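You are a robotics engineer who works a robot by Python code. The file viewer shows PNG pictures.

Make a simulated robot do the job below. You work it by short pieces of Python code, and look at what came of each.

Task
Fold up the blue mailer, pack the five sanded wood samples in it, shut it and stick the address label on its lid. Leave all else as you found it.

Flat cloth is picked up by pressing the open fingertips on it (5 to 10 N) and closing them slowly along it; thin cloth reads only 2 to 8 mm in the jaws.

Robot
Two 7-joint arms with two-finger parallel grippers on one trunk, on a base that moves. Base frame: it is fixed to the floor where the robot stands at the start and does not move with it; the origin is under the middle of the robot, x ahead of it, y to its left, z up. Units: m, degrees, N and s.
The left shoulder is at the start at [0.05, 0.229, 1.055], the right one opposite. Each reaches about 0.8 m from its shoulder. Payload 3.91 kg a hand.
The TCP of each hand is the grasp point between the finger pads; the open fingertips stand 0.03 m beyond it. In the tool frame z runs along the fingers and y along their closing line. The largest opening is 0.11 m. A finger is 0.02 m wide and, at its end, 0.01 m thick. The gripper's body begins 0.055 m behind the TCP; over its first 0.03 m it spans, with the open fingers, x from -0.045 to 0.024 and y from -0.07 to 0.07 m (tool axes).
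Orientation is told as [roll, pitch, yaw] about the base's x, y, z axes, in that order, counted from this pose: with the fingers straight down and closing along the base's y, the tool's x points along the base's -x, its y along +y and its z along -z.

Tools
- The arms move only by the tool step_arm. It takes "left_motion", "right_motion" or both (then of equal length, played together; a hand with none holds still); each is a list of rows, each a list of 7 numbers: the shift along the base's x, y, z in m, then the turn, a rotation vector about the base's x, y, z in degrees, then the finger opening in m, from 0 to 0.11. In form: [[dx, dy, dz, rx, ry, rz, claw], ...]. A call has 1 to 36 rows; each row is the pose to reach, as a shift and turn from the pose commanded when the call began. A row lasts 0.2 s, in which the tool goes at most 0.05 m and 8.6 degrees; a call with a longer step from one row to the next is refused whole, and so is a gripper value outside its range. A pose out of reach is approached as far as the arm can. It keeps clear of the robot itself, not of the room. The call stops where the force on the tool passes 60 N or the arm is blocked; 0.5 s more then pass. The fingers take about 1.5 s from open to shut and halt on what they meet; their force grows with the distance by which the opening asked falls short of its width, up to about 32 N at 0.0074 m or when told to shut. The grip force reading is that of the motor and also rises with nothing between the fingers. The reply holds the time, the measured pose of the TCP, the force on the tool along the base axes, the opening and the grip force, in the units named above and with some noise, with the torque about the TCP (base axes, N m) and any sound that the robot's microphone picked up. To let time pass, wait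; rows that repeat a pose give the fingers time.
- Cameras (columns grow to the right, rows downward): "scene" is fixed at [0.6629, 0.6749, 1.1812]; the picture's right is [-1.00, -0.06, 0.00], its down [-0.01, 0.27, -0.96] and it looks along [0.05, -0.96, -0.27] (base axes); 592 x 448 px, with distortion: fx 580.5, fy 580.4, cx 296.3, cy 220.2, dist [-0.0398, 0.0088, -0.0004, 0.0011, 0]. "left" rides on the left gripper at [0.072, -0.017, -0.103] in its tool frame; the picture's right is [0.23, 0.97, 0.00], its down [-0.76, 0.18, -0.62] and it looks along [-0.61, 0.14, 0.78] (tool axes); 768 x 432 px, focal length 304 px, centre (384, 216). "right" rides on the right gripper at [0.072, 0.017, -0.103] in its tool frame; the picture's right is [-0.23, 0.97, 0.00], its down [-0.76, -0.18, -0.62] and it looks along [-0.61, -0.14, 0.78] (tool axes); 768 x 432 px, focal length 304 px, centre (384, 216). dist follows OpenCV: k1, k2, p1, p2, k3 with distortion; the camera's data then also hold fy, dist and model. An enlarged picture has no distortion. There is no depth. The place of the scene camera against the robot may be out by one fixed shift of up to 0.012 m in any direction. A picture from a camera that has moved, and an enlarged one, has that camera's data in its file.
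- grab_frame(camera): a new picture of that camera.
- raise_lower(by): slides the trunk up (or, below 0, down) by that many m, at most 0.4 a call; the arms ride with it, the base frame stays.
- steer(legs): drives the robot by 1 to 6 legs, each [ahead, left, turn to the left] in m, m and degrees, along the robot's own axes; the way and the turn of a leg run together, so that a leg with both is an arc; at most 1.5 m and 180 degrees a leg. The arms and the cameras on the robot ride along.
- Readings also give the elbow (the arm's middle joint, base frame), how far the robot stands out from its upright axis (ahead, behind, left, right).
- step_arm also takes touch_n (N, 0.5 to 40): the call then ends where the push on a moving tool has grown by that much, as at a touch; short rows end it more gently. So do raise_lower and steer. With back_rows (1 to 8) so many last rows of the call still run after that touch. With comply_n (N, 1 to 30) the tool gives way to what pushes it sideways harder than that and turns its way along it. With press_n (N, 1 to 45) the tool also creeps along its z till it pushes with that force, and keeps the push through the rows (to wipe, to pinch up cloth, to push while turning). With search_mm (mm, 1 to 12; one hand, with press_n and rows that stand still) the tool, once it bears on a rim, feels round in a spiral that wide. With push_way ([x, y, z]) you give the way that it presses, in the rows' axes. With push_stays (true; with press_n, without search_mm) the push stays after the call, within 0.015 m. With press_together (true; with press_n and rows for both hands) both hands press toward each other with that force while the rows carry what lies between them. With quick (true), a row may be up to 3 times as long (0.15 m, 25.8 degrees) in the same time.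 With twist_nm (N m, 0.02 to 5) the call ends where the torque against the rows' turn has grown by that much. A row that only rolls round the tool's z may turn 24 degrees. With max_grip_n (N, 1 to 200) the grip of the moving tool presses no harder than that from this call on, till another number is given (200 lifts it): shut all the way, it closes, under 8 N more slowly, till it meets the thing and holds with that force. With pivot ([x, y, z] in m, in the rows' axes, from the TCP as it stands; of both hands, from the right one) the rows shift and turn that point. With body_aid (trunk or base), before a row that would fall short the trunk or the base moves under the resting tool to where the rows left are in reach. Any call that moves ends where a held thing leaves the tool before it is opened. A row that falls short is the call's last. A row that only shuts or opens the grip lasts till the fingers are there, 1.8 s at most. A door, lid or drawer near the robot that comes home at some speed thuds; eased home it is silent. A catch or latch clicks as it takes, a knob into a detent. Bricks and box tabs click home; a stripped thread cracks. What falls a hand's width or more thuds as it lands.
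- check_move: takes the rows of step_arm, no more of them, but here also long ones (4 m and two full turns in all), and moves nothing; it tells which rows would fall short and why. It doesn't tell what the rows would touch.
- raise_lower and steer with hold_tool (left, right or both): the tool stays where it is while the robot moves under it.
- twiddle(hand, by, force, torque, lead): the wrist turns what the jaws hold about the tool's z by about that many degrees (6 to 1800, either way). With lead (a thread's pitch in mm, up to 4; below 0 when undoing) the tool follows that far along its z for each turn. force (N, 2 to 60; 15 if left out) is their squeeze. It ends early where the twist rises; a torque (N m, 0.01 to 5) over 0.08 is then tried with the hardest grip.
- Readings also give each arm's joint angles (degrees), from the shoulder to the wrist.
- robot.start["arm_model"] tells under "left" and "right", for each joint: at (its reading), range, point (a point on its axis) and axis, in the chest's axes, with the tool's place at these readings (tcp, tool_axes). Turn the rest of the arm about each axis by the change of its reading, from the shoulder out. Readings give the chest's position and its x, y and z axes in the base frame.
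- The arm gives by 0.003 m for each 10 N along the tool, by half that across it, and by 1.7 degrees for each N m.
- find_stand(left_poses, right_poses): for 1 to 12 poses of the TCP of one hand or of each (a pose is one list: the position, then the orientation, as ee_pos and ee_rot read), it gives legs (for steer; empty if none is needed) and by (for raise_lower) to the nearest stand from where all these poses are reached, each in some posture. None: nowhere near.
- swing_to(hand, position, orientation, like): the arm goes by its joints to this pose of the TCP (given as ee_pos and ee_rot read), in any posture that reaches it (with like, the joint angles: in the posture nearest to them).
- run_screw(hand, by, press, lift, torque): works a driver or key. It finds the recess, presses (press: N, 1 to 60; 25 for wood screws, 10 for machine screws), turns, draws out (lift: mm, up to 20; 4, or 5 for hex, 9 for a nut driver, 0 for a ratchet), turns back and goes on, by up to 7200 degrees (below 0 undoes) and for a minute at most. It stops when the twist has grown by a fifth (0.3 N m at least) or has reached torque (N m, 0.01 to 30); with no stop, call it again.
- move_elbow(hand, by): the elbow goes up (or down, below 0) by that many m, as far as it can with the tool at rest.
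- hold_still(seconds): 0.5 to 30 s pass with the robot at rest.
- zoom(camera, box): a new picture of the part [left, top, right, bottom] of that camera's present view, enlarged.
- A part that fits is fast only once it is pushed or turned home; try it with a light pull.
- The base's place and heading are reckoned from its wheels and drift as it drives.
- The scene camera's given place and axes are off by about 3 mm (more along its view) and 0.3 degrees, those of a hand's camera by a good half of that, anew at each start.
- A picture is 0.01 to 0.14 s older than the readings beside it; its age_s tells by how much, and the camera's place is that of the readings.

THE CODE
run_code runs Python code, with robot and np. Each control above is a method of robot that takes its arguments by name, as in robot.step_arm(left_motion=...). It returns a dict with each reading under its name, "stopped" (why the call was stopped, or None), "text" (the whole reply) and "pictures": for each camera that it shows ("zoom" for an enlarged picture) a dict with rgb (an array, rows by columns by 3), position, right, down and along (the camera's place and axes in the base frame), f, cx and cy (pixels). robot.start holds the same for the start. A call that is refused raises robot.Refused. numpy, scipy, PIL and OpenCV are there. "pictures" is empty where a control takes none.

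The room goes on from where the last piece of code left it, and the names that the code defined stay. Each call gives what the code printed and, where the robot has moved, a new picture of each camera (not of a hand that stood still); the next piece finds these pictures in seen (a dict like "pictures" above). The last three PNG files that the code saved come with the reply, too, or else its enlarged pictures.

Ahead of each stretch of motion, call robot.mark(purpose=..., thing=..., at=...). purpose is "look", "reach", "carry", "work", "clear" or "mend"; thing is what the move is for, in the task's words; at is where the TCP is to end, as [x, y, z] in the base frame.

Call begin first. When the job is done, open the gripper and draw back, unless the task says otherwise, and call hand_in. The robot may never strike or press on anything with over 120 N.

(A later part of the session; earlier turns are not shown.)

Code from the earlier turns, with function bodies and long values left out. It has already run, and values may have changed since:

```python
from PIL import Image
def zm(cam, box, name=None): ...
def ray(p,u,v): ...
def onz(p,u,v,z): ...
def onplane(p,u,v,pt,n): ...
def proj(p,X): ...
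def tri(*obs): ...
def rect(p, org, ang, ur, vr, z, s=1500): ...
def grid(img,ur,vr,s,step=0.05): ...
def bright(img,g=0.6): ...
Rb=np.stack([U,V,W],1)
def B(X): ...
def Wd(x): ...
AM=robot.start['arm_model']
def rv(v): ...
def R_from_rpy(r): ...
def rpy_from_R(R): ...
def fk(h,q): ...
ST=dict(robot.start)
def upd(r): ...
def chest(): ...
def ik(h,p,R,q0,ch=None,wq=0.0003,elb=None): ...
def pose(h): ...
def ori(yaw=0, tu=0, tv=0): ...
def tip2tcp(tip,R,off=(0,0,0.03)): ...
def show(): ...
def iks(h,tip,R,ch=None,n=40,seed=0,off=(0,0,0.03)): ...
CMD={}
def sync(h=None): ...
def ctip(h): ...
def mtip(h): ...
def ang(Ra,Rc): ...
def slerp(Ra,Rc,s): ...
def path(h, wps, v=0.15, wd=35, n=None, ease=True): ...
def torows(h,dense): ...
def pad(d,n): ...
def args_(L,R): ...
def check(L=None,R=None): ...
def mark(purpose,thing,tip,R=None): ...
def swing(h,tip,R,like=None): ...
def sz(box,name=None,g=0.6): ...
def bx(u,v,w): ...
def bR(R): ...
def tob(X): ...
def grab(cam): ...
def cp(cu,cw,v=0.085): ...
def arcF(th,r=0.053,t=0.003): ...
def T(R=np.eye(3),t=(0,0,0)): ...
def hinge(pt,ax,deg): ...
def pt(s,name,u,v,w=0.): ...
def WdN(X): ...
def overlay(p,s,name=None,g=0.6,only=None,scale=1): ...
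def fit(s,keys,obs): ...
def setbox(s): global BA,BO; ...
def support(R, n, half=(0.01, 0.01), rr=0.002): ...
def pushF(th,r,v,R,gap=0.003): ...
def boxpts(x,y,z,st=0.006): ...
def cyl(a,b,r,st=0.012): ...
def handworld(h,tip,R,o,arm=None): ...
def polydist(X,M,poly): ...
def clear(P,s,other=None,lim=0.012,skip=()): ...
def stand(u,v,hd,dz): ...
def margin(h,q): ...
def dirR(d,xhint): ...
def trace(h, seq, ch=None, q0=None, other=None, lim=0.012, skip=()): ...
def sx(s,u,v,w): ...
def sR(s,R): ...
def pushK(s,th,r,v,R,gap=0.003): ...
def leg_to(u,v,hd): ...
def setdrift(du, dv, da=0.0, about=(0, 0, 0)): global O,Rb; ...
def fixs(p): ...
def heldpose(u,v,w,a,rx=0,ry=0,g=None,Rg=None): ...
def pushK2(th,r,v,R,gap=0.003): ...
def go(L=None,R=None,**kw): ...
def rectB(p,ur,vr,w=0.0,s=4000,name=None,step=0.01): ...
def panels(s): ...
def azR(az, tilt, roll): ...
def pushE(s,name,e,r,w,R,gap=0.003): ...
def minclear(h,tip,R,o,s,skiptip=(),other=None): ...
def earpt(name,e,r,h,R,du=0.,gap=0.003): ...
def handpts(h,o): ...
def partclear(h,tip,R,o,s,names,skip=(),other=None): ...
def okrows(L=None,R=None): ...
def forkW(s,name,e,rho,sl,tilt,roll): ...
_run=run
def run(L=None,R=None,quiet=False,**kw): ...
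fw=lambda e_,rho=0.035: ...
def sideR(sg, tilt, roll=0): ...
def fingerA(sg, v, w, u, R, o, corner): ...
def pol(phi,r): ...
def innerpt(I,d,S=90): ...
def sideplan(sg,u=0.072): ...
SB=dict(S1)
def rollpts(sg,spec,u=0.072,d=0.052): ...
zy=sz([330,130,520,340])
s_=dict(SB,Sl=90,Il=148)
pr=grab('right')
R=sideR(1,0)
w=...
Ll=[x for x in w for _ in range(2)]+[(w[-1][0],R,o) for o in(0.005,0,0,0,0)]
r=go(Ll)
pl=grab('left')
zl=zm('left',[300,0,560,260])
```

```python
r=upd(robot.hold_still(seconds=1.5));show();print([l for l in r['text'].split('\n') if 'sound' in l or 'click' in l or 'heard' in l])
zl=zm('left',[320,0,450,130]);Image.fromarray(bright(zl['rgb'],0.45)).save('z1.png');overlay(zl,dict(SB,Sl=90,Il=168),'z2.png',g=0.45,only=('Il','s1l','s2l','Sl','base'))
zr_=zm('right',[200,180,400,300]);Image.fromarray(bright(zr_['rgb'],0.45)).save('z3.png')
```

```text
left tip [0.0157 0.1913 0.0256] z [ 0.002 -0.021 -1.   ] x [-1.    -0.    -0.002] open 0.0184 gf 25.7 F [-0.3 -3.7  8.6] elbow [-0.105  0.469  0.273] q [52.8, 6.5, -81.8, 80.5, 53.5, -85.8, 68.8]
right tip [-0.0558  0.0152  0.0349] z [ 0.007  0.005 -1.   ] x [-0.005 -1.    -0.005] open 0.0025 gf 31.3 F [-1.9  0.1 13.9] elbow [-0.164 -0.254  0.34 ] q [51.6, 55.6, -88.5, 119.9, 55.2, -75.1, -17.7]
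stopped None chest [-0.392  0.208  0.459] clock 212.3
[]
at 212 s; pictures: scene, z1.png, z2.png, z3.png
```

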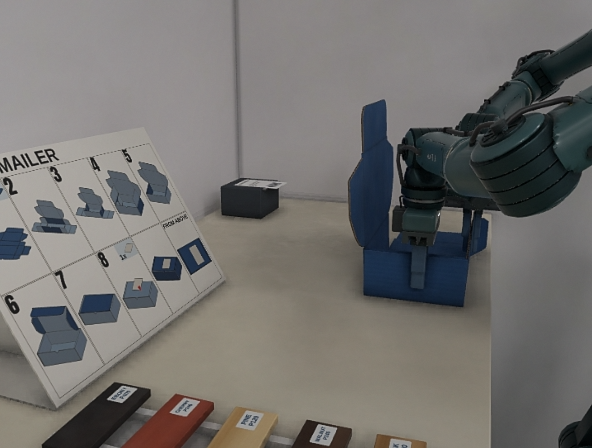

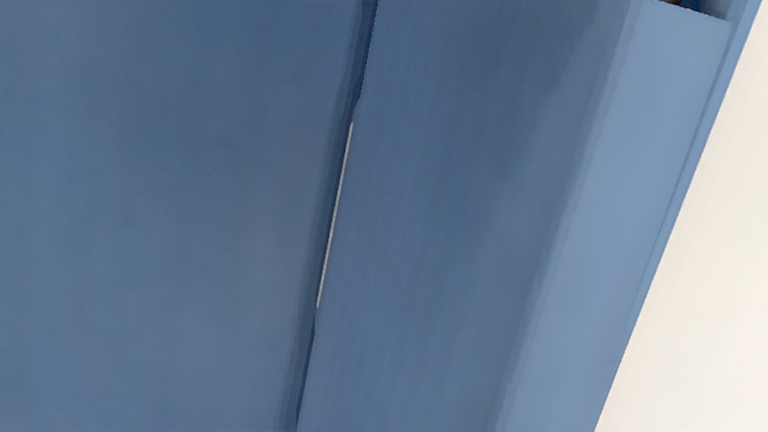

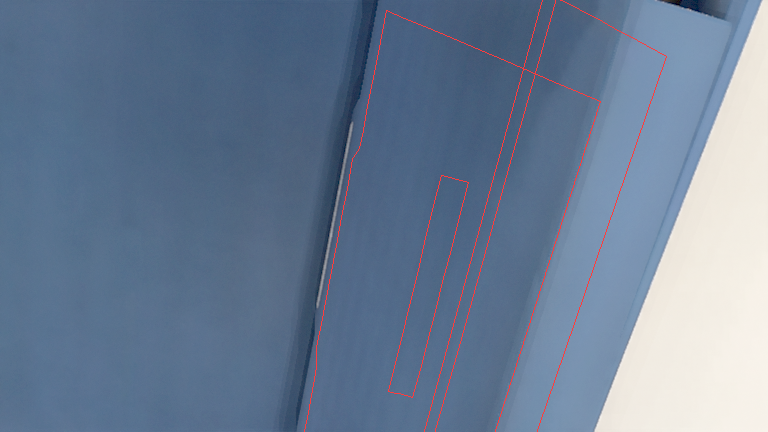

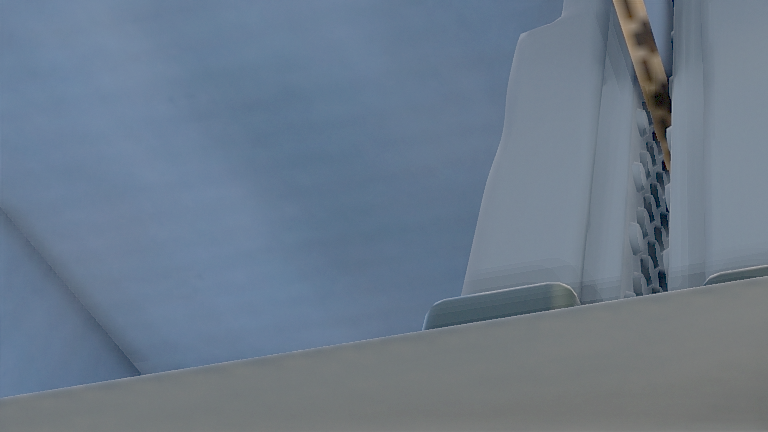

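```python
def sounds(r): return [l for l in r['text'].split('\n') if any(k in l.lower() for k in('sound','click','heard','thud','crack'))]
R=sideR(1,9);t=bx(0.072,0.119,0.0275)
r=go(path('left',[(t,R,0)],v=0.01,wd=8)+[(t,R,0)]*3);show();print(sounds(r))
zl=zm('left',[320,0,450,130]);Image.fromarray(bright(zl['rgb'],0.45)).save('z1.png')
```

```text
left tip [0.0165 0.1957 0.0272] z [ 0.002 -0.096 -0.995] x [-1.     0.    -0.002] open 0.0133 gf 32.4 F [-2.8 -5.9  4.5] elbow [-0.112  0.489  0.267] q [51.4, 9.7, -80.0, 83.4, 54.2, -82.6, 67.3]
right tip [-0.0564  0.016   0.0331] z [ 0.005  0.005 -1.   ] x [ 0.    -1.    -0.005] open 0.0026 gf 32.2 F [ 0.1  1.2 12.9] elbow [-0.163 -0.255  0.341] q [51.7, 55.5, -88.4, 119.8, 55.3, -75.2, -18.0]
stopped None chest [-0.392  0.207  0.459] clock 214.4
[]
at 214 s; pictures: scene, left, z1.png
```

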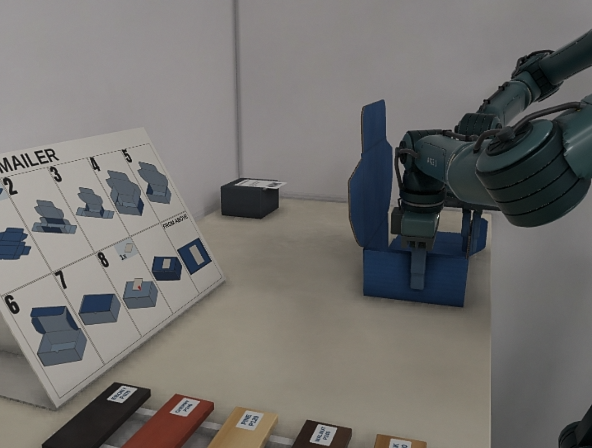

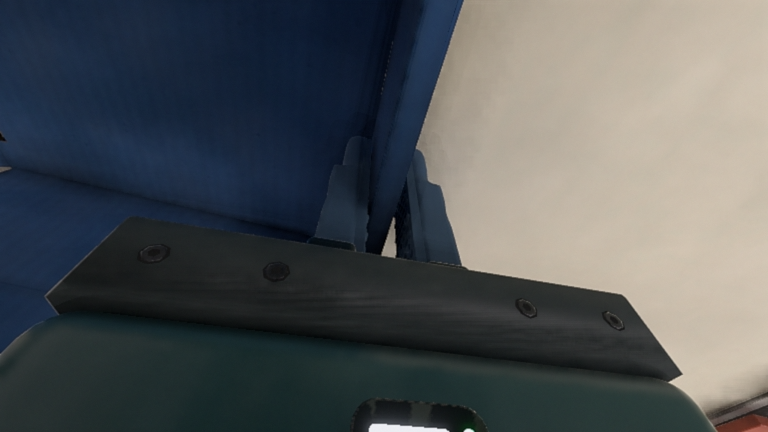

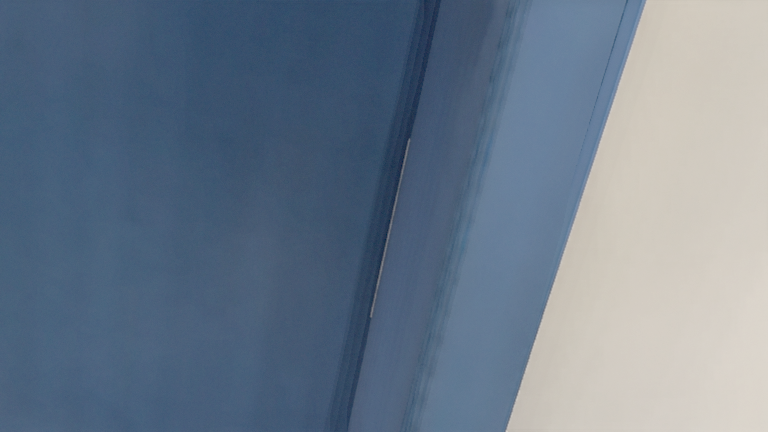

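```python
print(ST['left_moment'])
R=sideR(1,0.5);t=bx(0.072,0.1205,0.025)
r=go(path('left',[(t,R,0)],v=0.01,wd=8)+[(t,R,0)]*3);show();print(sounds(r),ST['left_moment'])
zl=zm('left',[320,0,450,130]);Image.fromarray(bright(zl['rgb'],0.45)).save('z1.png')
```

```text
[1.52, -0.55, 0.09]
left tip [0.0153 0.196  0.0253] z [-0.002  0.005 -1.   ] x [-1.    -0.003  0.002] open 0.0085 gf 31.9 F [-0.4  4.2  8.9] elbow [-0.107  0.467  0.273] q [52.8, 6.3, -81.7, 80.2, 53.0, -87.2, 68.9]
right tip [-0.0565  0.016   0.033 ] z [ 0.007  0.005 -1.   ] x [-0.002 -1.    -0.005] open 0.0026 gf 31.8 F [ 1.1 -1.3 11.9] elbow [-0.161 -0.255  0.341] q [51.6, 55.6, -88.4, 119.8, 55.3, -75.0, -18.0]
stopped None chest [-0.391  0.208  0.459] clock 216.9
[] [0.08, 0.09, -0.06]
at 217 s; pictures: scene, left, z1.png
```

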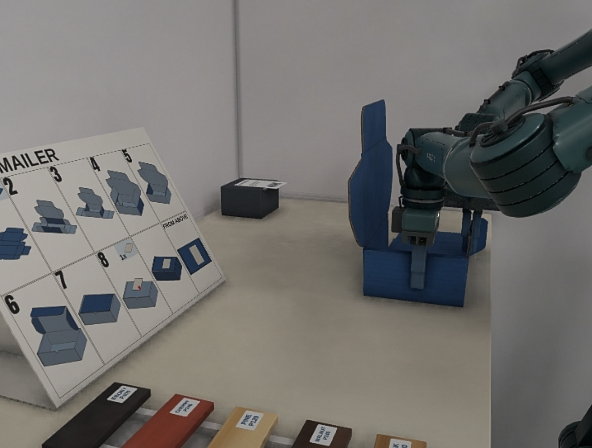

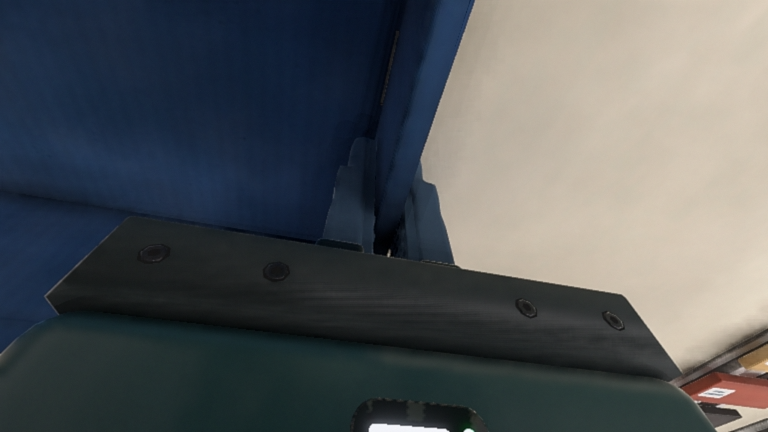

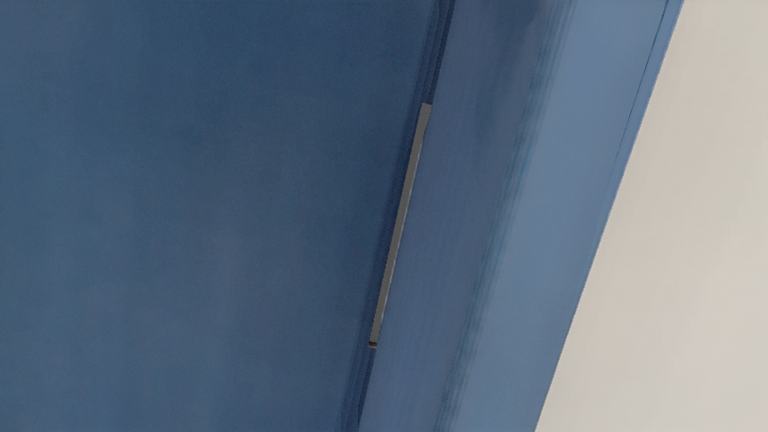

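```python
import inspect
show()
pl=grab('left');pr=grab('right')
Image.fromarray(bright(pl['rgb'],0.7)).resize((1536,864),Image.BICUBIC).save('a.png')
Image.fromarray(bright(pr['rgb'],0.7)).resize((1536,864),Image.BICUBIC).save('b.png')
ps=grab('scene');Image.fromarray(bright(ps['rgb'],0.7)).resize((1184,896),Image.BICUBIC).save('c.png')
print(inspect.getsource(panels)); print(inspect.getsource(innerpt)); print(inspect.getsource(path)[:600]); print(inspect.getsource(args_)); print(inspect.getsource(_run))
```

```text
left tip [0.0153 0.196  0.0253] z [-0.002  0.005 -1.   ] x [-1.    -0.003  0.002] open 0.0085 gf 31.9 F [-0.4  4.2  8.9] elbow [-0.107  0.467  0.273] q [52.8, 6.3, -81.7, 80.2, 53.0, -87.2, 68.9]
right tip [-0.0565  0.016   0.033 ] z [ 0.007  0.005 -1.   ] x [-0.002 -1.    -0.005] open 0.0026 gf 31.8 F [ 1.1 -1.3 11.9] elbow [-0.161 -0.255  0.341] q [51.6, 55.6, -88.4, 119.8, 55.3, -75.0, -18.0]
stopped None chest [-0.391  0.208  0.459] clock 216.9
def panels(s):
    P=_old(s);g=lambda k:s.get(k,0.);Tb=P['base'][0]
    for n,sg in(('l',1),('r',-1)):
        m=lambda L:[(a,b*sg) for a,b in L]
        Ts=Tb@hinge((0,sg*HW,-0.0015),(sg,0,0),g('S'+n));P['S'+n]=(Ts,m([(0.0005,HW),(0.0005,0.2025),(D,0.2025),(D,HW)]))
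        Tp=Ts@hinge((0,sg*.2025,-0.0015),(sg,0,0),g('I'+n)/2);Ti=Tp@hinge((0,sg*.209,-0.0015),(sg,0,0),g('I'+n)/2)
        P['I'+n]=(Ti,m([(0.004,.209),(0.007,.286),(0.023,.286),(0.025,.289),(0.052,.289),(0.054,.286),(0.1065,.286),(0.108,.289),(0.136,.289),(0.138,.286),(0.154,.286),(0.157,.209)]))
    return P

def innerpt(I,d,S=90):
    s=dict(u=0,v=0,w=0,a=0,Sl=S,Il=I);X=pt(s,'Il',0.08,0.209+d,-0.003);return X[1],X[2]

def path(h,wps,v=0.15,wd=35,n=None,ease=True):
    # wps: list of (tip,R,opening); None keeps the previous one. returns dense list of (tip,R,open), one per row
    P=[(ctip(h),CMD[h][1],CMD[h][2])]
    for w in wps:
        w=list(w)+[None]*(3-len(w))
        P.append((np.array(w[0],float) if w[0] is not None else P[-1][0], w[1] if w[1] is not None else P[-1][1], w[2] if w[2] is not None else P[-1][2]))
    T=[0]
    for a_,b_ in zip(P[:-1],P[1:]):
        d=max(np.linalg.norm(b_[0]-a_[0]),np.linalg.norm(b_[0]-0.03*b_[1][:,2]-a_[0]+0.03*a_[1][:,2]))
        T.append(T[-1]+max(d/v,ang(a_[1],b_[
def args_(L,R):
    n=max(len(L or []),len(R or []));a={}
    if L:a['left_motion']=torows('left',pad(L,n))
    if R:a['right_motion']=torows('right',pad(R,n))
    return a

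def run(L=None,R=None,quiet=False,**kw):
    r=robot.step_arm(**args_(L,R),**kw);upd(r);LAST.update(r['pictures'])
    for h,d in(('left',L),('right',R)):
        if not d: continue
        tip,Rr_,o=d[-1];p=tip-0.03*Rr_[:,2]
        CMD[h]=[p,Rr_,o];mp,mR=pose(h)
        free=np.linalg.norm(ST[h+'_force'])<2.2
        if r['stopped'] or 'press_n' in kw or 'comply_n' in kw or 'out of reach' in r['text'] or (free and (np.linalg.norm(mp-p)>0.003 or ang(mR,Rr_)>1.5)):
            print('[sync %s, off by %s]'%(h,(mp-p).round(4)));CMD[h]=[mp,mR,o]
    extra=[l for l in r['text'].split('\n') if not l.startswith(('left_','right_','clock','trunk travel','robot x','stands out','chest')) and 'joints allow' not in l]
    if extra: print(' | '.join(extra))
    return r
at 217 s; pictures: a.png, b.png, c.png
```

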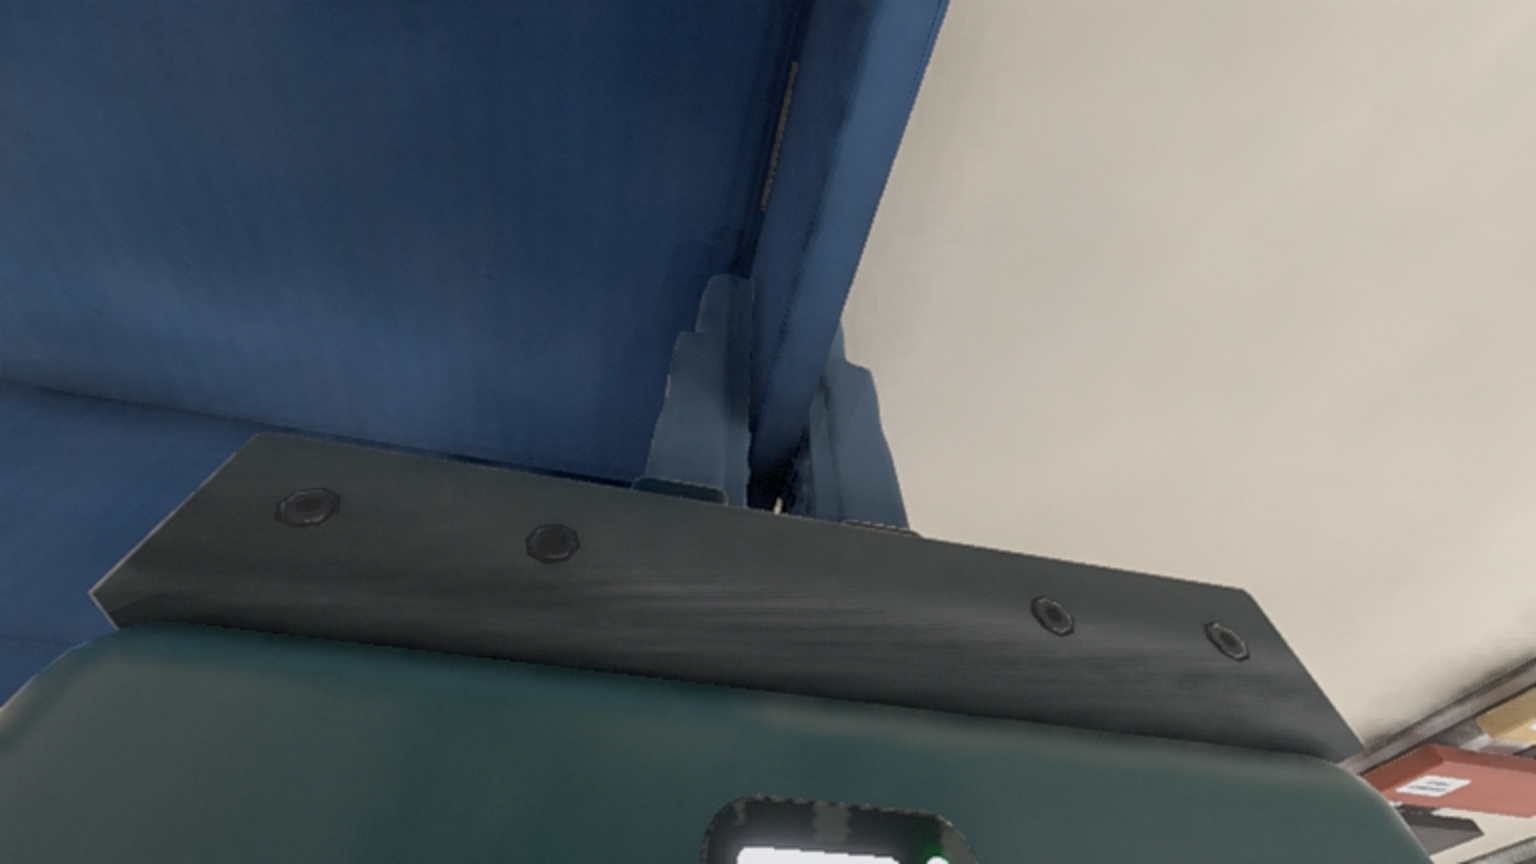

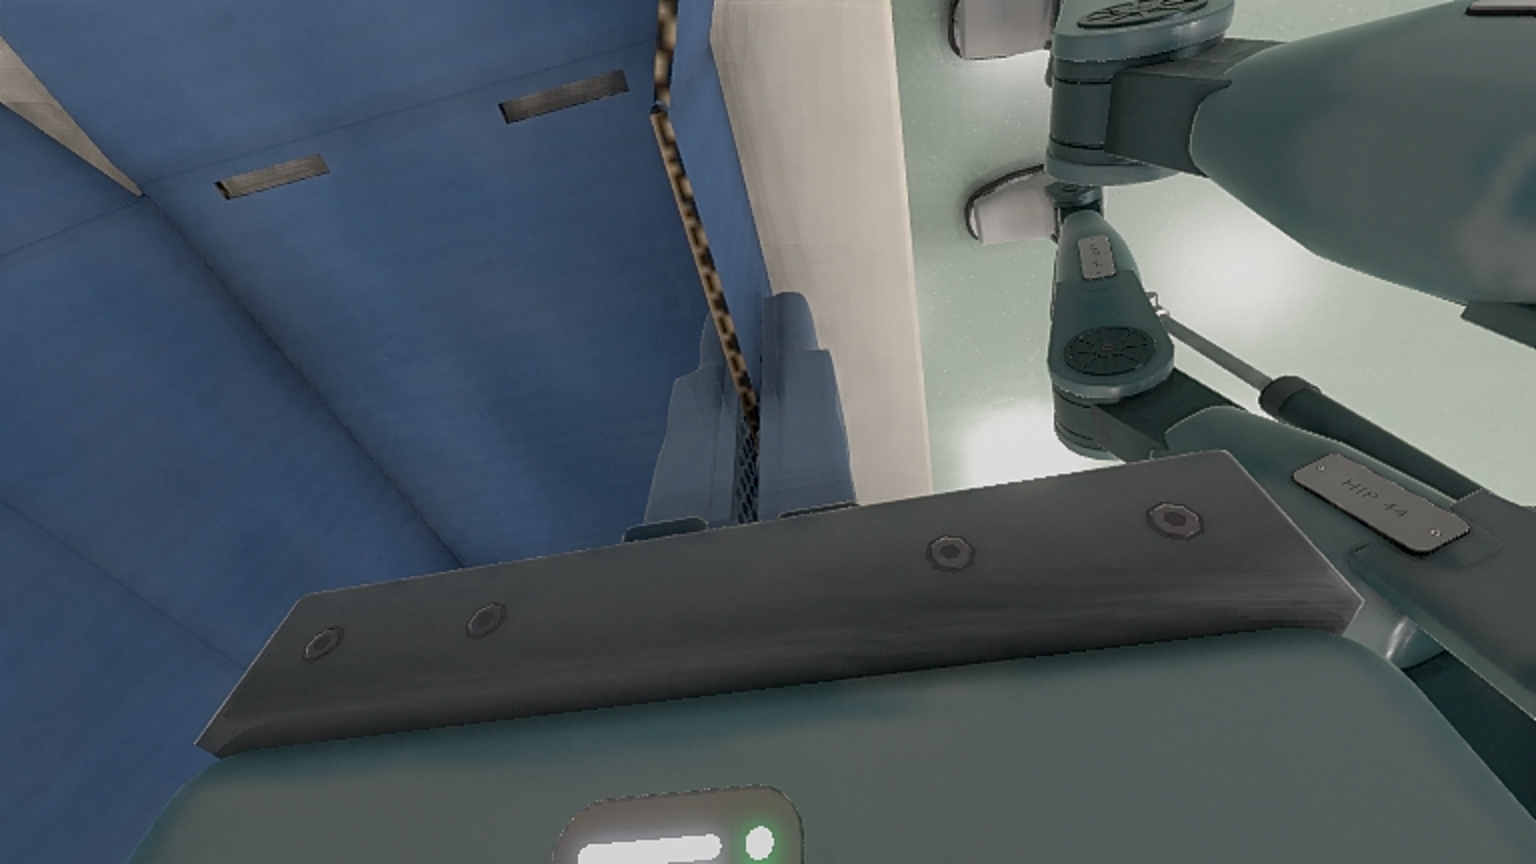

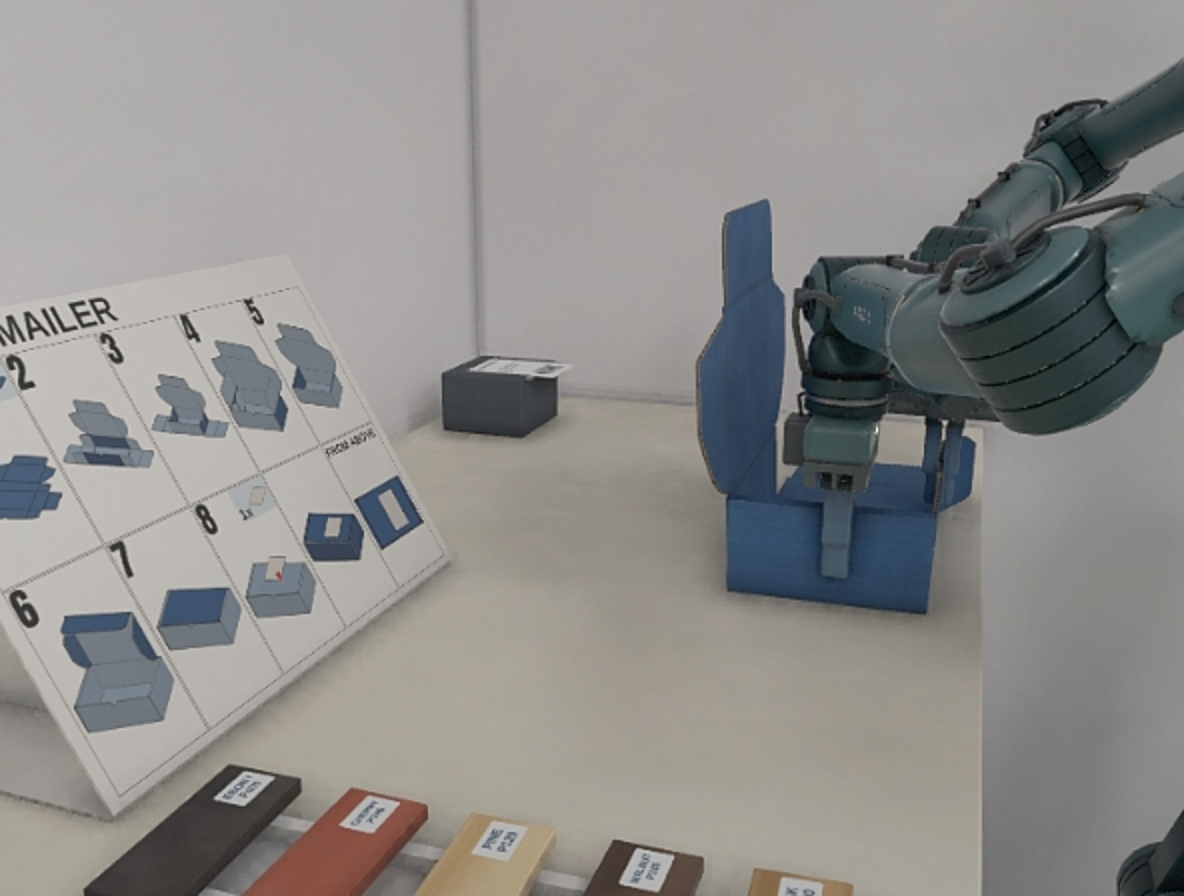

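```python
p=zm('left',[340,0,460,150]);Image.fromarray(bright(p['rgb'],0.45)).save('a.png');print(p['rgb'].shape)
print(B(p['position']))
SB.update(Sl=90,Il=180)
overlay(p,SB,'b.png',g=0.45)
print(ST['text'])
```

```text
(432, 768, 3)
[-0.0578  0.1817  0.1584]
clock: 216.9
left_ee_pos: [0.5188, -0.2029, 0.8573]
left_ee_rot: [0.3, 0.1, -14.9]
left_force: [0.7, 4.2, 8.9]
left_mean force: [-0.89, 4.89, 9.55]
left_moment: [0.08, 0.09, -0.06]
left_opening: 0.0085
left_grasp_force: 31.9
left_joint angles: [52.8, 6.3, -81.7, 80.2, 53.0, -87.2, 68.9]
left_elbow: [0.471, 0.0906, 1.0751]
right_ee_pos: [0.4023, -0.358, 0.865]
right_ee_rot: [-0.4, -0.3, 74.8]
right_force: [0.7, -1.5, 11.9]
right_mean force: [0.46, -0.9, 12.4]
right_moment: [-0.02, -0.04, 0.04]
right_opening: 0.0026
right_grasp_force: 31.8
right_joint angles: [51.6, 55.6, -88.4, 119.8, 55.3, -75.0, -18.0]
right_elbow: [0.2312, -0.5927, 1.1427]
left joints allow a turn about the tool's z of: [250.0, -130.0]
trunk travel left (down, up): [-0.481, 0.022]
robot x, y, heading: [0.1303, -0.0837, -11.7]
stands out: [0.45, 0.295, 0.304, 0.532]
chest position: [0.1301, -0.0853, 1.2606]
chest axes: [[0.9795, -0.2015, 0.0013], [0.2015, 0.9795, -0.0008], [-0.0011, 0.0011, 1.0]]
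at 217 s; pictures: a.png, b.png
```

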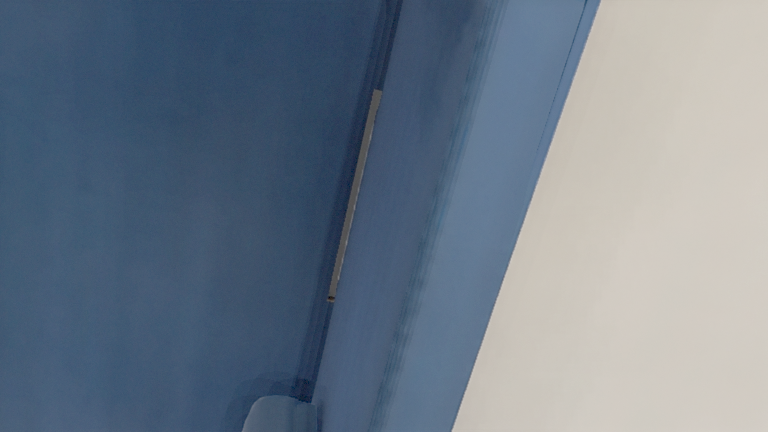

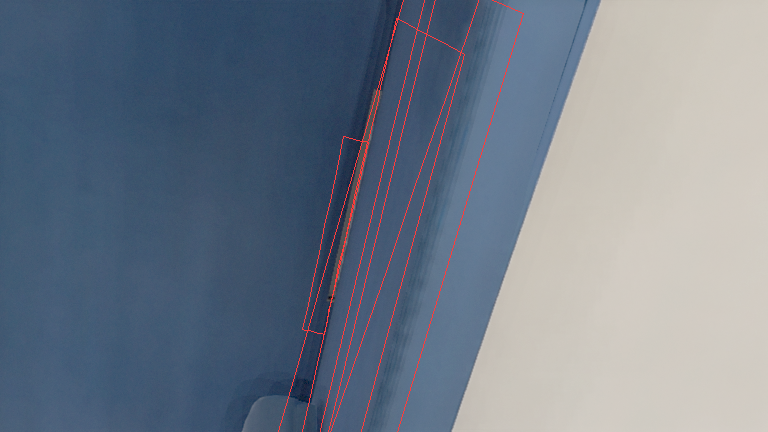

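```python
def leanR(t,sg=1,tilt=0.0): return bR(rv([0,-t,0])@dirR((0,-sg*np.sin(np.radians(tilt)),-np.cos(np.radians(tilt))),(-1,0,0)))
R25=leanR(26);print(R25)
oth=handworld('right',ctip('right'),CMD['right'][1],0.003,B(ik('right',Wd(CMD['right'][0]),Rb@CMD['right'][1],np.array(ST['right_joint angles']))[3]))
trace('left',[('a',bx(0.09,0.1205,0.022),leanR(13),0.0115,SB),('b',bx(0.11,0.1205,0.018),R25,0.0115,SB),('c',bx(0.11,0.1205,0.009),R25,0.0115,SB)],other=oth,lim=0.02)
```

```text
[[-0.8988  0.      0.4384]
 [ 0.      1.      0.    ]
 [-0.4384  0.     -0.8988]]
a q [ 52   8 -86  86  40 -83  76] m31  elb [-0.11  0.48  0.27] tip-base:19 tip-eFl:0 tip-eKl:0 tip-Sl:1 tip-Il:1 fing-eFl:0 fing-eKl:0 fing-Sl:1 fing-Il:1 brk-eFl:16 brk-Sl:6 brk-Il:5
b q [ 51   9 -90  89  25 -79  83] m32  elb [-0.12  0.48  0.26] tip-base:13 tip-eFl:14 tip-eKl:0 tip-Sl:1 tip-Il:1 tip-table:17 fing-eFl:3 fing-eKl:0 fing-Sl:1 fing-Il:1 brk-eFl:9 brk-eKl:16 brk-Sl:1 brk-Il:1 body-eFl:14 body-Sl:7 body-Il:7
c q [ 50   9 -91  87  25 -78  83] m31  elb [-0.12  0.48  0.26] tip-base:4 tip-eFl:14 tip-eKl:0 tip-Sl:1 tip-Il:1 tip-table:8 fing-eFl:0 fing-eKl:0 fing-Sl:1 fing-Il:1 brk-eFl:1 brk-eKl:8 brk-Sl:1 brk-Il:1 body-eFl:5 body-Sl:0 body-Il:0 cam-F:16 cam-Sl:18 cam-Il:19
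at 217 s; pictures: none, as the robot has not moved
```

```python
mark('work','blue mailer: left tabs',bx(0.11,0.121,0.01),R25)
L=path('left',[(bx(0.072,0.121,0.0255),None,0.0118)],n=2)
CM=dict(CMD); 
L=L+[ (t,R,0.0118) for t,R,o in path('left',[(bx(0.11,0.121,0.019),R25,0.0118)],wd=30)]
L=L+[(L[-1][0],R25,0.0)]
r=go(L,max_grip_n=8);print(sounds(r));show()
r=go(path('left',[(bx(0.11,0.121,0.003),R25,0.0)],v=0.02,ease=False),touch_n=22);print(sounds(r));show()
```

```text
[]
left tip [0.0522 0.1939 0.0183] z [ 0.434 -0.004 -0.901] x [-0.901  0.002 -0.434] open 0.0098 gf 9.1 F [-6.7  0.3  4.8] elbow [-0.119  0.481  0.261] q [50.5, 9.1, -89.8, 88.7, 25.4, -79.0, 82.2]
right tip [-0.0561  0.0166  0.0343] z [ 0.012  0.007 -1.   ] x [-0.016 -1.    -0.007] open 0.0026 gf 31.4 F [ 2.4  0.4 11.7] elbow [-0.161 -0.255  0.341] q [51.5, 55.6, -88.3, 119.8, 55.0, -74.8, -17.2]
stopped None chest [-0.391  0.208  0.459] clock 219.9
[sync left, off by [-0.     -0.0021  0.0082]]
heard: click, click | stopped in row 4 (left hand): the force on the tool changed by as much as was asked; the commanded pose now lies on the row's line, as far along as the tool got
['heard: click, click']
left tip [0.0533 0.1939 0.0111] z [ 0.431 -0.002 -0.903] x [-0.903  0.002 -0.431] open 0.0098 gf 10.1 F [-1.1  1.   2.3] elbow [-0.116  0.482  0.262] q [50.6, 8.7, -90.5, 87.6, 25.7, -78.1, 82.3]
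right tip [-0.0521  0.0164  0.0346] z [ 0.018  0.005 -1.   ] x [-0.016 -1.    -0.005] open 0.0026 gf 31.8 F [ 1.8 -1.1  1.6] elbow [-0.165 -0.255  0.338] q [51.6, 55.8, -88.2, 120.0, 54.8, -74.9, -17.0]
stopped stopped in row 4 (left hand): the force on the tool changed by as much as was asked; the commanded pose now lies on the row's line, as far along as the tool got chest [-0.39   0.207  0.457] clock 221.6
at 222 s; pictures: scene, left
```

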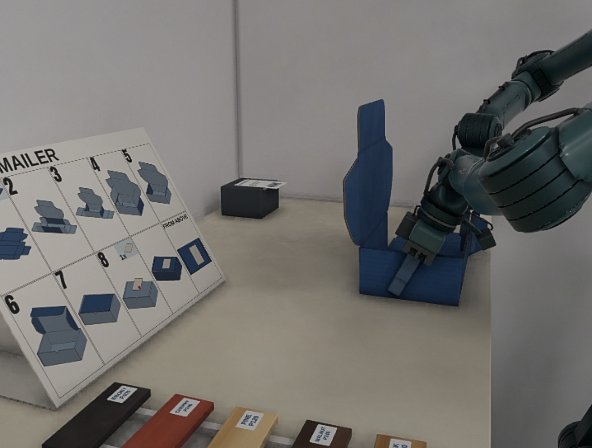

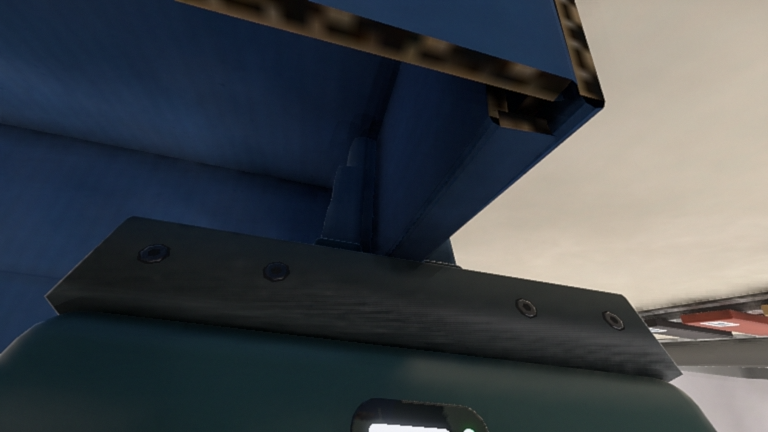

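```python
SB.update(u=-0.0535,v=0.0735,a=0,F=90);setbox(SB)
pr=grab('right');overlay(pr,SB,'a.png',scale=2)
ps=sz([330,85,530,325]);overlay(ps,SB,'b.png',scale=2)
pl=grab('left');overlay(pl,SB,'c.png',scale=2)
print(CMD)
```

```text
{'left': [array([0.0403, 0.1939, 0.0382]), array([[-0.9026,  0.0025,  0.4305],
       [ 0.0016,  1.    , -0.0025],
       [-0.4305, -0.0016, -0.9026]]), 0.0], 'right': [array([-0.0526,  0.0163,  0.0646]), array([[-0.0157, -0.9997,  0.0175],
       [-0.9999,  0.0158,  0.005 ],
       [-0.0052, -0.0175, -0.9998]]), 0]}
at 222 s; pictures: a.png, b.png, c.png
```

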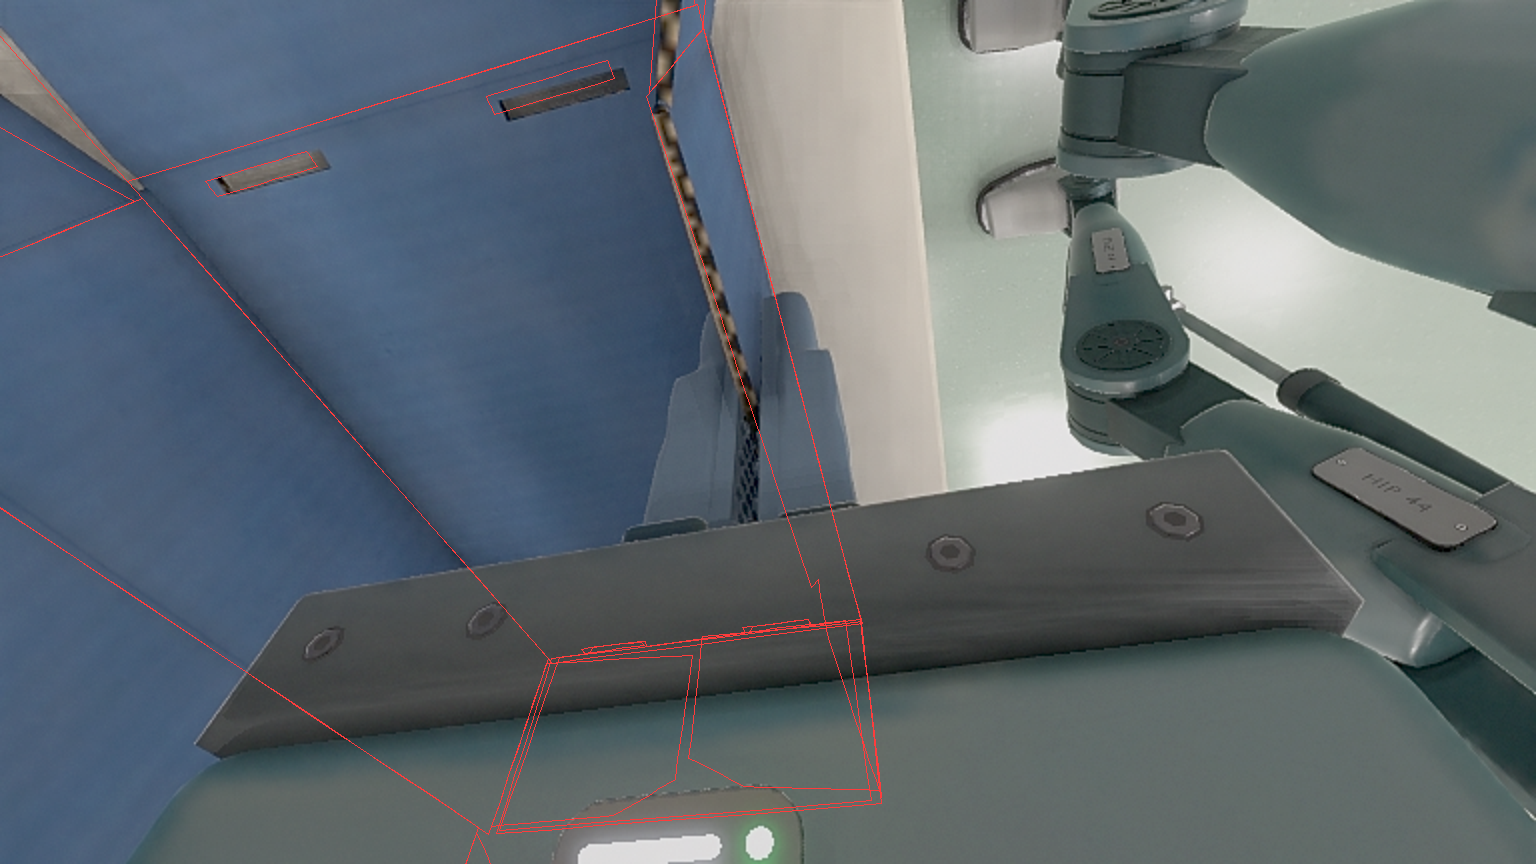

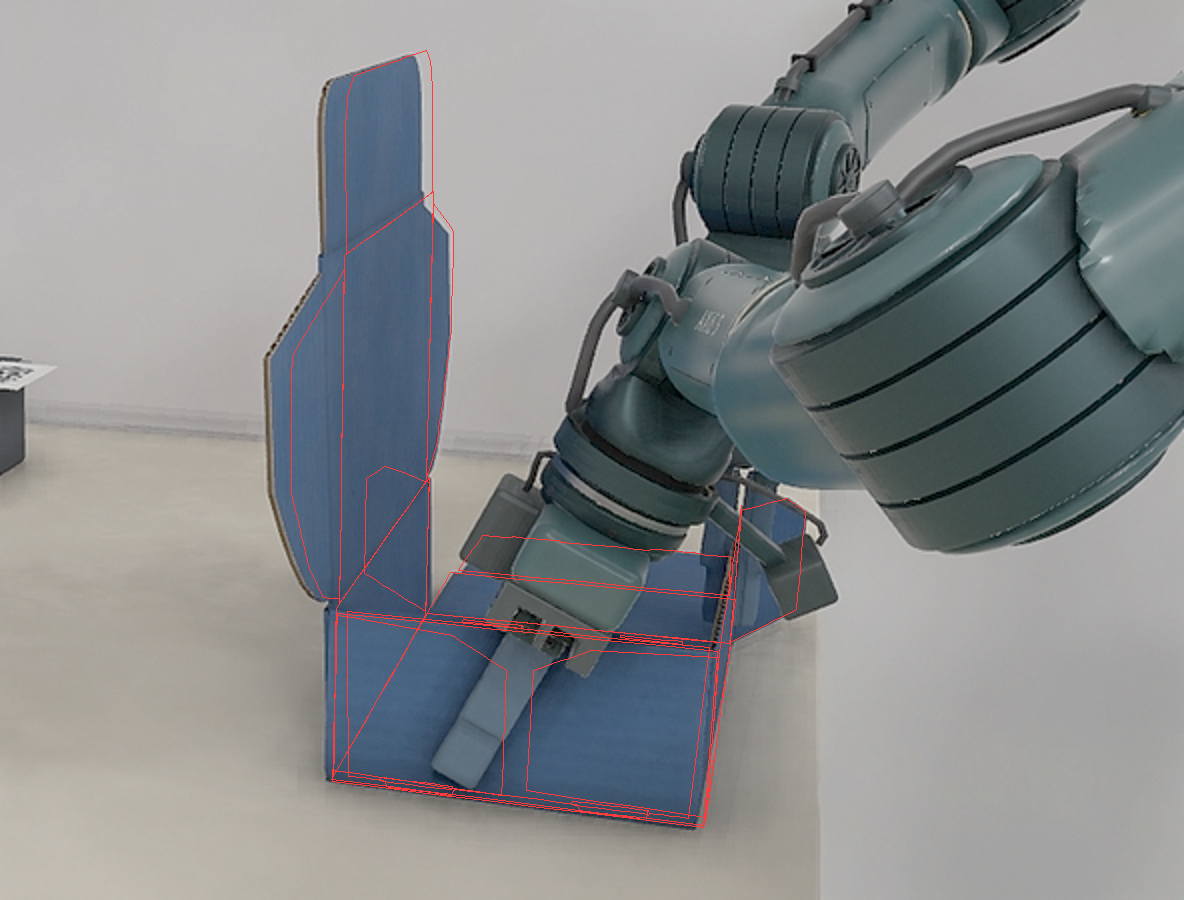

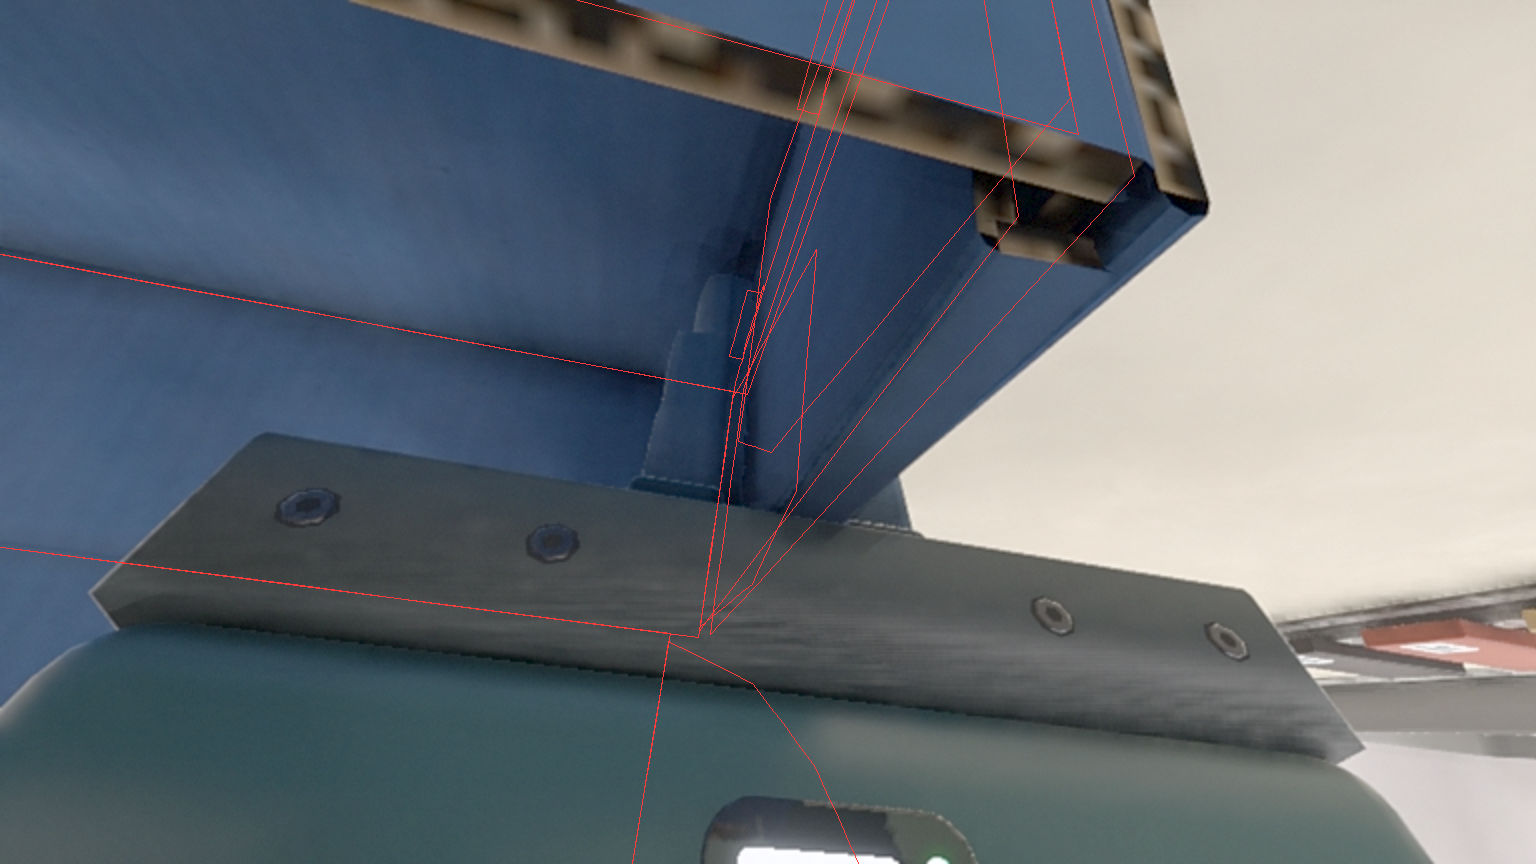

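```python
SB.update(u=-0.0542,v=0.0745,a=-0.3,K=88,wl=-8);setbox(SB)
def other(h,o=None):
    q=np.array(ST[h+'_joint angles'],float);p,R=pose(h)
    arm=B(ik(h,Wd(p),Rb@R,q)[3]);return handworld(h,mtip(h),R,ST[h+'_opening'] if o is None else o,arm)
oth=other('left')
def earseq(name,spec):
    seq=[]
    for e,r_,h_,az,tl,ro in spec:
        R=azR(az,tl,ro);s=dict(SB);s[name]=max(e,SB[name]);seq.append(('e%d'%e,earpt(name,e,r_,h_,R),R,0.0,s))
    return seq
specK=[(-50,.06,.03,-75,45,150),(-20,.06,.03,-80,45,150),(10,.06,.03,-90,44,150),(45,.06,.03,-100,42,150),(80,.06,.03,-112,40,155),(110,.06,.03,-125,38,160),(135,.06,.03,-135,38,165),(156,.06,.03,-140,38,165)]
trace('right',earseq('eKr',specK),other=oth,skip=('eKr',));print()
trace('right',earseq('eKr',specK),ch=stand(-0.391,0.208,4,0.11),other=oth,skip=('eKr',))
print([ (j['range']) for j in robot.start['arm_model']['right']['joints']] if 'joints' in robot.start['arm_model']['right'] else robot.start['arm_model']['right'].keys())
```

```text
e-50 q [ 60  25 -49   8  97 -91 -69] m5 ERR 0.010 3 elb [-0.07 -0.12  0.32] 
e-20 q [ 55  31 -47  14  99 -92 -66] m12  elb [-0.09 -0.15  0.31] 
e10 q [ 36  47 -42  52 106 -79 -44] m36  elb [-0.17 -0.23  0.29] 
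e45 q [ 23  58 -40  74 109 -63 -29] m52  elb [-0.23 -0.27  0.3 ] 
e80 q [ 15  64 -42  91 102 -45  -3] m52  elb [-0.26 -0.29  0.32] 
e110 q [  9  64 -40 104  77 -36  37] m40  elb [-0.27 -0.29  0.31] 
e135 q [  4  57 -33 109  55 -40  65] m35  elb [-0.28 -0.27  0.28] 
e156 q [  5  51 -32 108  46 -45  73] m35  elb [-0.28 -0.25  0.26] 

e-50 q [ 60  38 -52  34 104 -97 -52] m17  elb [-0.09 -0.18  0.25] 
e-20 q [ 52  47 -49  48 108 -93 -45] m22  elb [-0.13 -0.22  0.24] 
e10 q [ 41  59 -46  68 113 -80 -32] m35  elb [-0.19 -0.27  0.24] 
e45 q [ 31  71 -46  88 116 -63 -20] m47  elb [-0.23 -0.3   0.27] 
e80 q [ 26  78 -49 104 109 -45   6] m40  elb [-0.26 -0.31  0.3 ] 
e110 q [ 24  79 -50 116  84 -37  46] m27  elb [-0.26 -0.31  0.3 ] 
e135 q [ 21  73 -46 121  61 -41  79] m22  elb [-0.26 -0.31  0.27] 
e156 q [ 22  67 -45 121  53 -46  88] m23  elb [-0.24 -0.29  0.25] 
dict_keys(['at', 'range', 'point', 'axis', 'slides', 'tcp', 'tool_axes'])
at 222 s; pictures: none, as the robot has not moved
```

```python
print(AM['right']['range'])
def sidepts(sg):
    R50=sideR(sg,50)
    pts=[(bx(0.072,sg*0.30,0.02),R50,0.0),(bx(0.072,sg*0.267,0.018),R50,0.0)]
    for phi,r_ in [(28,.144),(42,.141),(56,.134),(70,.128),(84,.125)]:
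        R=sideR(sg,50-(phi-28)/56*8);pts.append((fingerA(sg,*pol(phi,r_),0.072,R,0,1),R,0.0))
    pts+=rollpts(sg,[(8,40,.025,1),(30,37,.05,1),(55,33,.066,1),(75,29,.068,.7),(92,24,.068,.4),(110,19,.064,.1),(130,13,.054,0),(148,6,.041,0)])
    pts+=[(bx(0.072,sg*0.1205,0.025),sideR(sg,0),0.01),(bx(0.11,sg*0.1205,0.011),leanR(26),0.01)]
    return pts
specF=[(-45,.06,.035,-104,35,95),(0,.06,.035,-100,33,95),(45,.06,.035,-95,30,93),(90,.06,.035,-90,26,90),(125,.06,.035,-85,22,90),(156,.06,.035,-80,20,90)]
def evalseq(h,pts,ch=None,q0=None):
    q=np.array(q0 if q0 is not None else ST[h+'_joint angles'],float);mm=99;j6=99;ev=9;err=0;jump=0
    for i,(tip,R,o) in enumerate(pts):
        q2,e_,er,P=ik(h,Wd(tip2tcp(tip,R)),Rb@R,q,ch)
        if i: jump=max(jump,abs(q2-q).max())
        q=q2;mm=min(mm,margin(h,q));j6=min(j6,abs(q[5]));ev=min(ev,B(P)[3,1]);err=max(err,e_)
    return 'm%d j6:%d elbv%.2f err%.3f jump%d'%(mm,j6,ev,err,jump),q
for u,v,a in [(-0.054,0.075,0),(-0.054,0.075,-15),(-0.054,0.15,0),(-0.054,0.15,-10),(-0.04,0.15,-15),(-0.04,0.2,-10),(-0.03,0.2,-20),(-0.054,0.2,0)]:
    setbox(dict(u=u,v=v,a=a))
    t1,q=evalseq('right',[x[1:4] for x in earseq('eKr',specK)])
    t2,q=evalseq('right',[x[1:4] for x in earseq('eFr',specF)],q0=q)
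    t3,q=evalseq('right',sidepts(-1),q0=q)
    t4,q=evalseq('left',[(bx(0.107,0.1205,0.011),leanR(26),0.01)])
    print((u,v,a),'|',t1,'|',t2,'|',t3,'|',t4)
setbox(SB)
```

```text
[[-66.0, 170.0], [-23.0, 147.0], [-147.0, 147.0], [2.0, 144.0], [-164.0, 164.0], [-115.0, 115.0], [-172.0, 172.0]]
(-0.054, 0.075, 0) | m1 j6:77 elbv-0.15 err0.127 jump14 | m27 j6:22 elbv-0.33 err0.000 jump11 | m27 j6:60 elbv-0.31 err0.000 jump31 | m32 j6:78 elbv0.48 err0.000 jump0
(-0.054, 0.075, -15) | m27 j6:21 elbv-0.32 err0.000 jump54 | m1 j6:0 elbv-0.33 err0.022 jump28 | m1 j6:2 elbv-0.32 err0.052 jump62 | m29 j6:67 elbv0.47 err0.000 jump0
(-0.054, 0.15, 0) | m12 j6:44 elbv-0.27 err0.000 jump35 | m20 j6:30 elbv-0.32 err0.000 jump16 | m25 j6:66 elbv-0.29 err0.000 jump29 | m39 j6:75 elbv0.55 err0.000 jump0
(-0.054, 0.15, -10) | m28 j6:31 elbv-0.29 err0.000 jump40 | m13 j6:22 elbv-0.32 err0.000 jump31 | m22 j6:44 elbv-0.32 err0.000 jump33 | m43 j6:68 elbv0.54 err0.000 jump0
(-0.04, 0.15, -15) | m27 j6:30 elbv-0.30 err0.000 jump45 | m12 j6:22 elbv-0.32 err0.000 jump30 | m11 j6:36 elbv-0.33 err0.000 jump34 | m41 j6:63 elbv0.53 err0.000 jump0
(-0.04, 0.2, -10) | m30 j6:38 elbv-0.27 err0.000 jump38 | m13 j6:31 elbv-0.31 err0.000 jump23 | m24 j6:41 elbv-0.32 err0.000 jump33 | m49 j6:63 elbv0.58 err0.000 jump0
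(-0.03, 0.2, -20) | m26 j6:29 elbv-0.29 err0.000 jump40 | m9 j6:32 elbv-0.31 err0.000 jump20 | m1 j6:24 elbv-0.33 err0.000 jump33 | m47 j6:57 elbv0.56 err0.000 jump0
(-0.054, 0.2, 0) | m25 j6:45 elbv-0.25 err0.000 jump32 | m17 j6:34 elbv-0.30 err0.000 jump18 | m27 j6:59 elbv-0.29 err0.000 jump31 | m41 j6:71 elbv0.59 err0.000 jump0
at 222 s; pictures: none, as the robot has not moved
```

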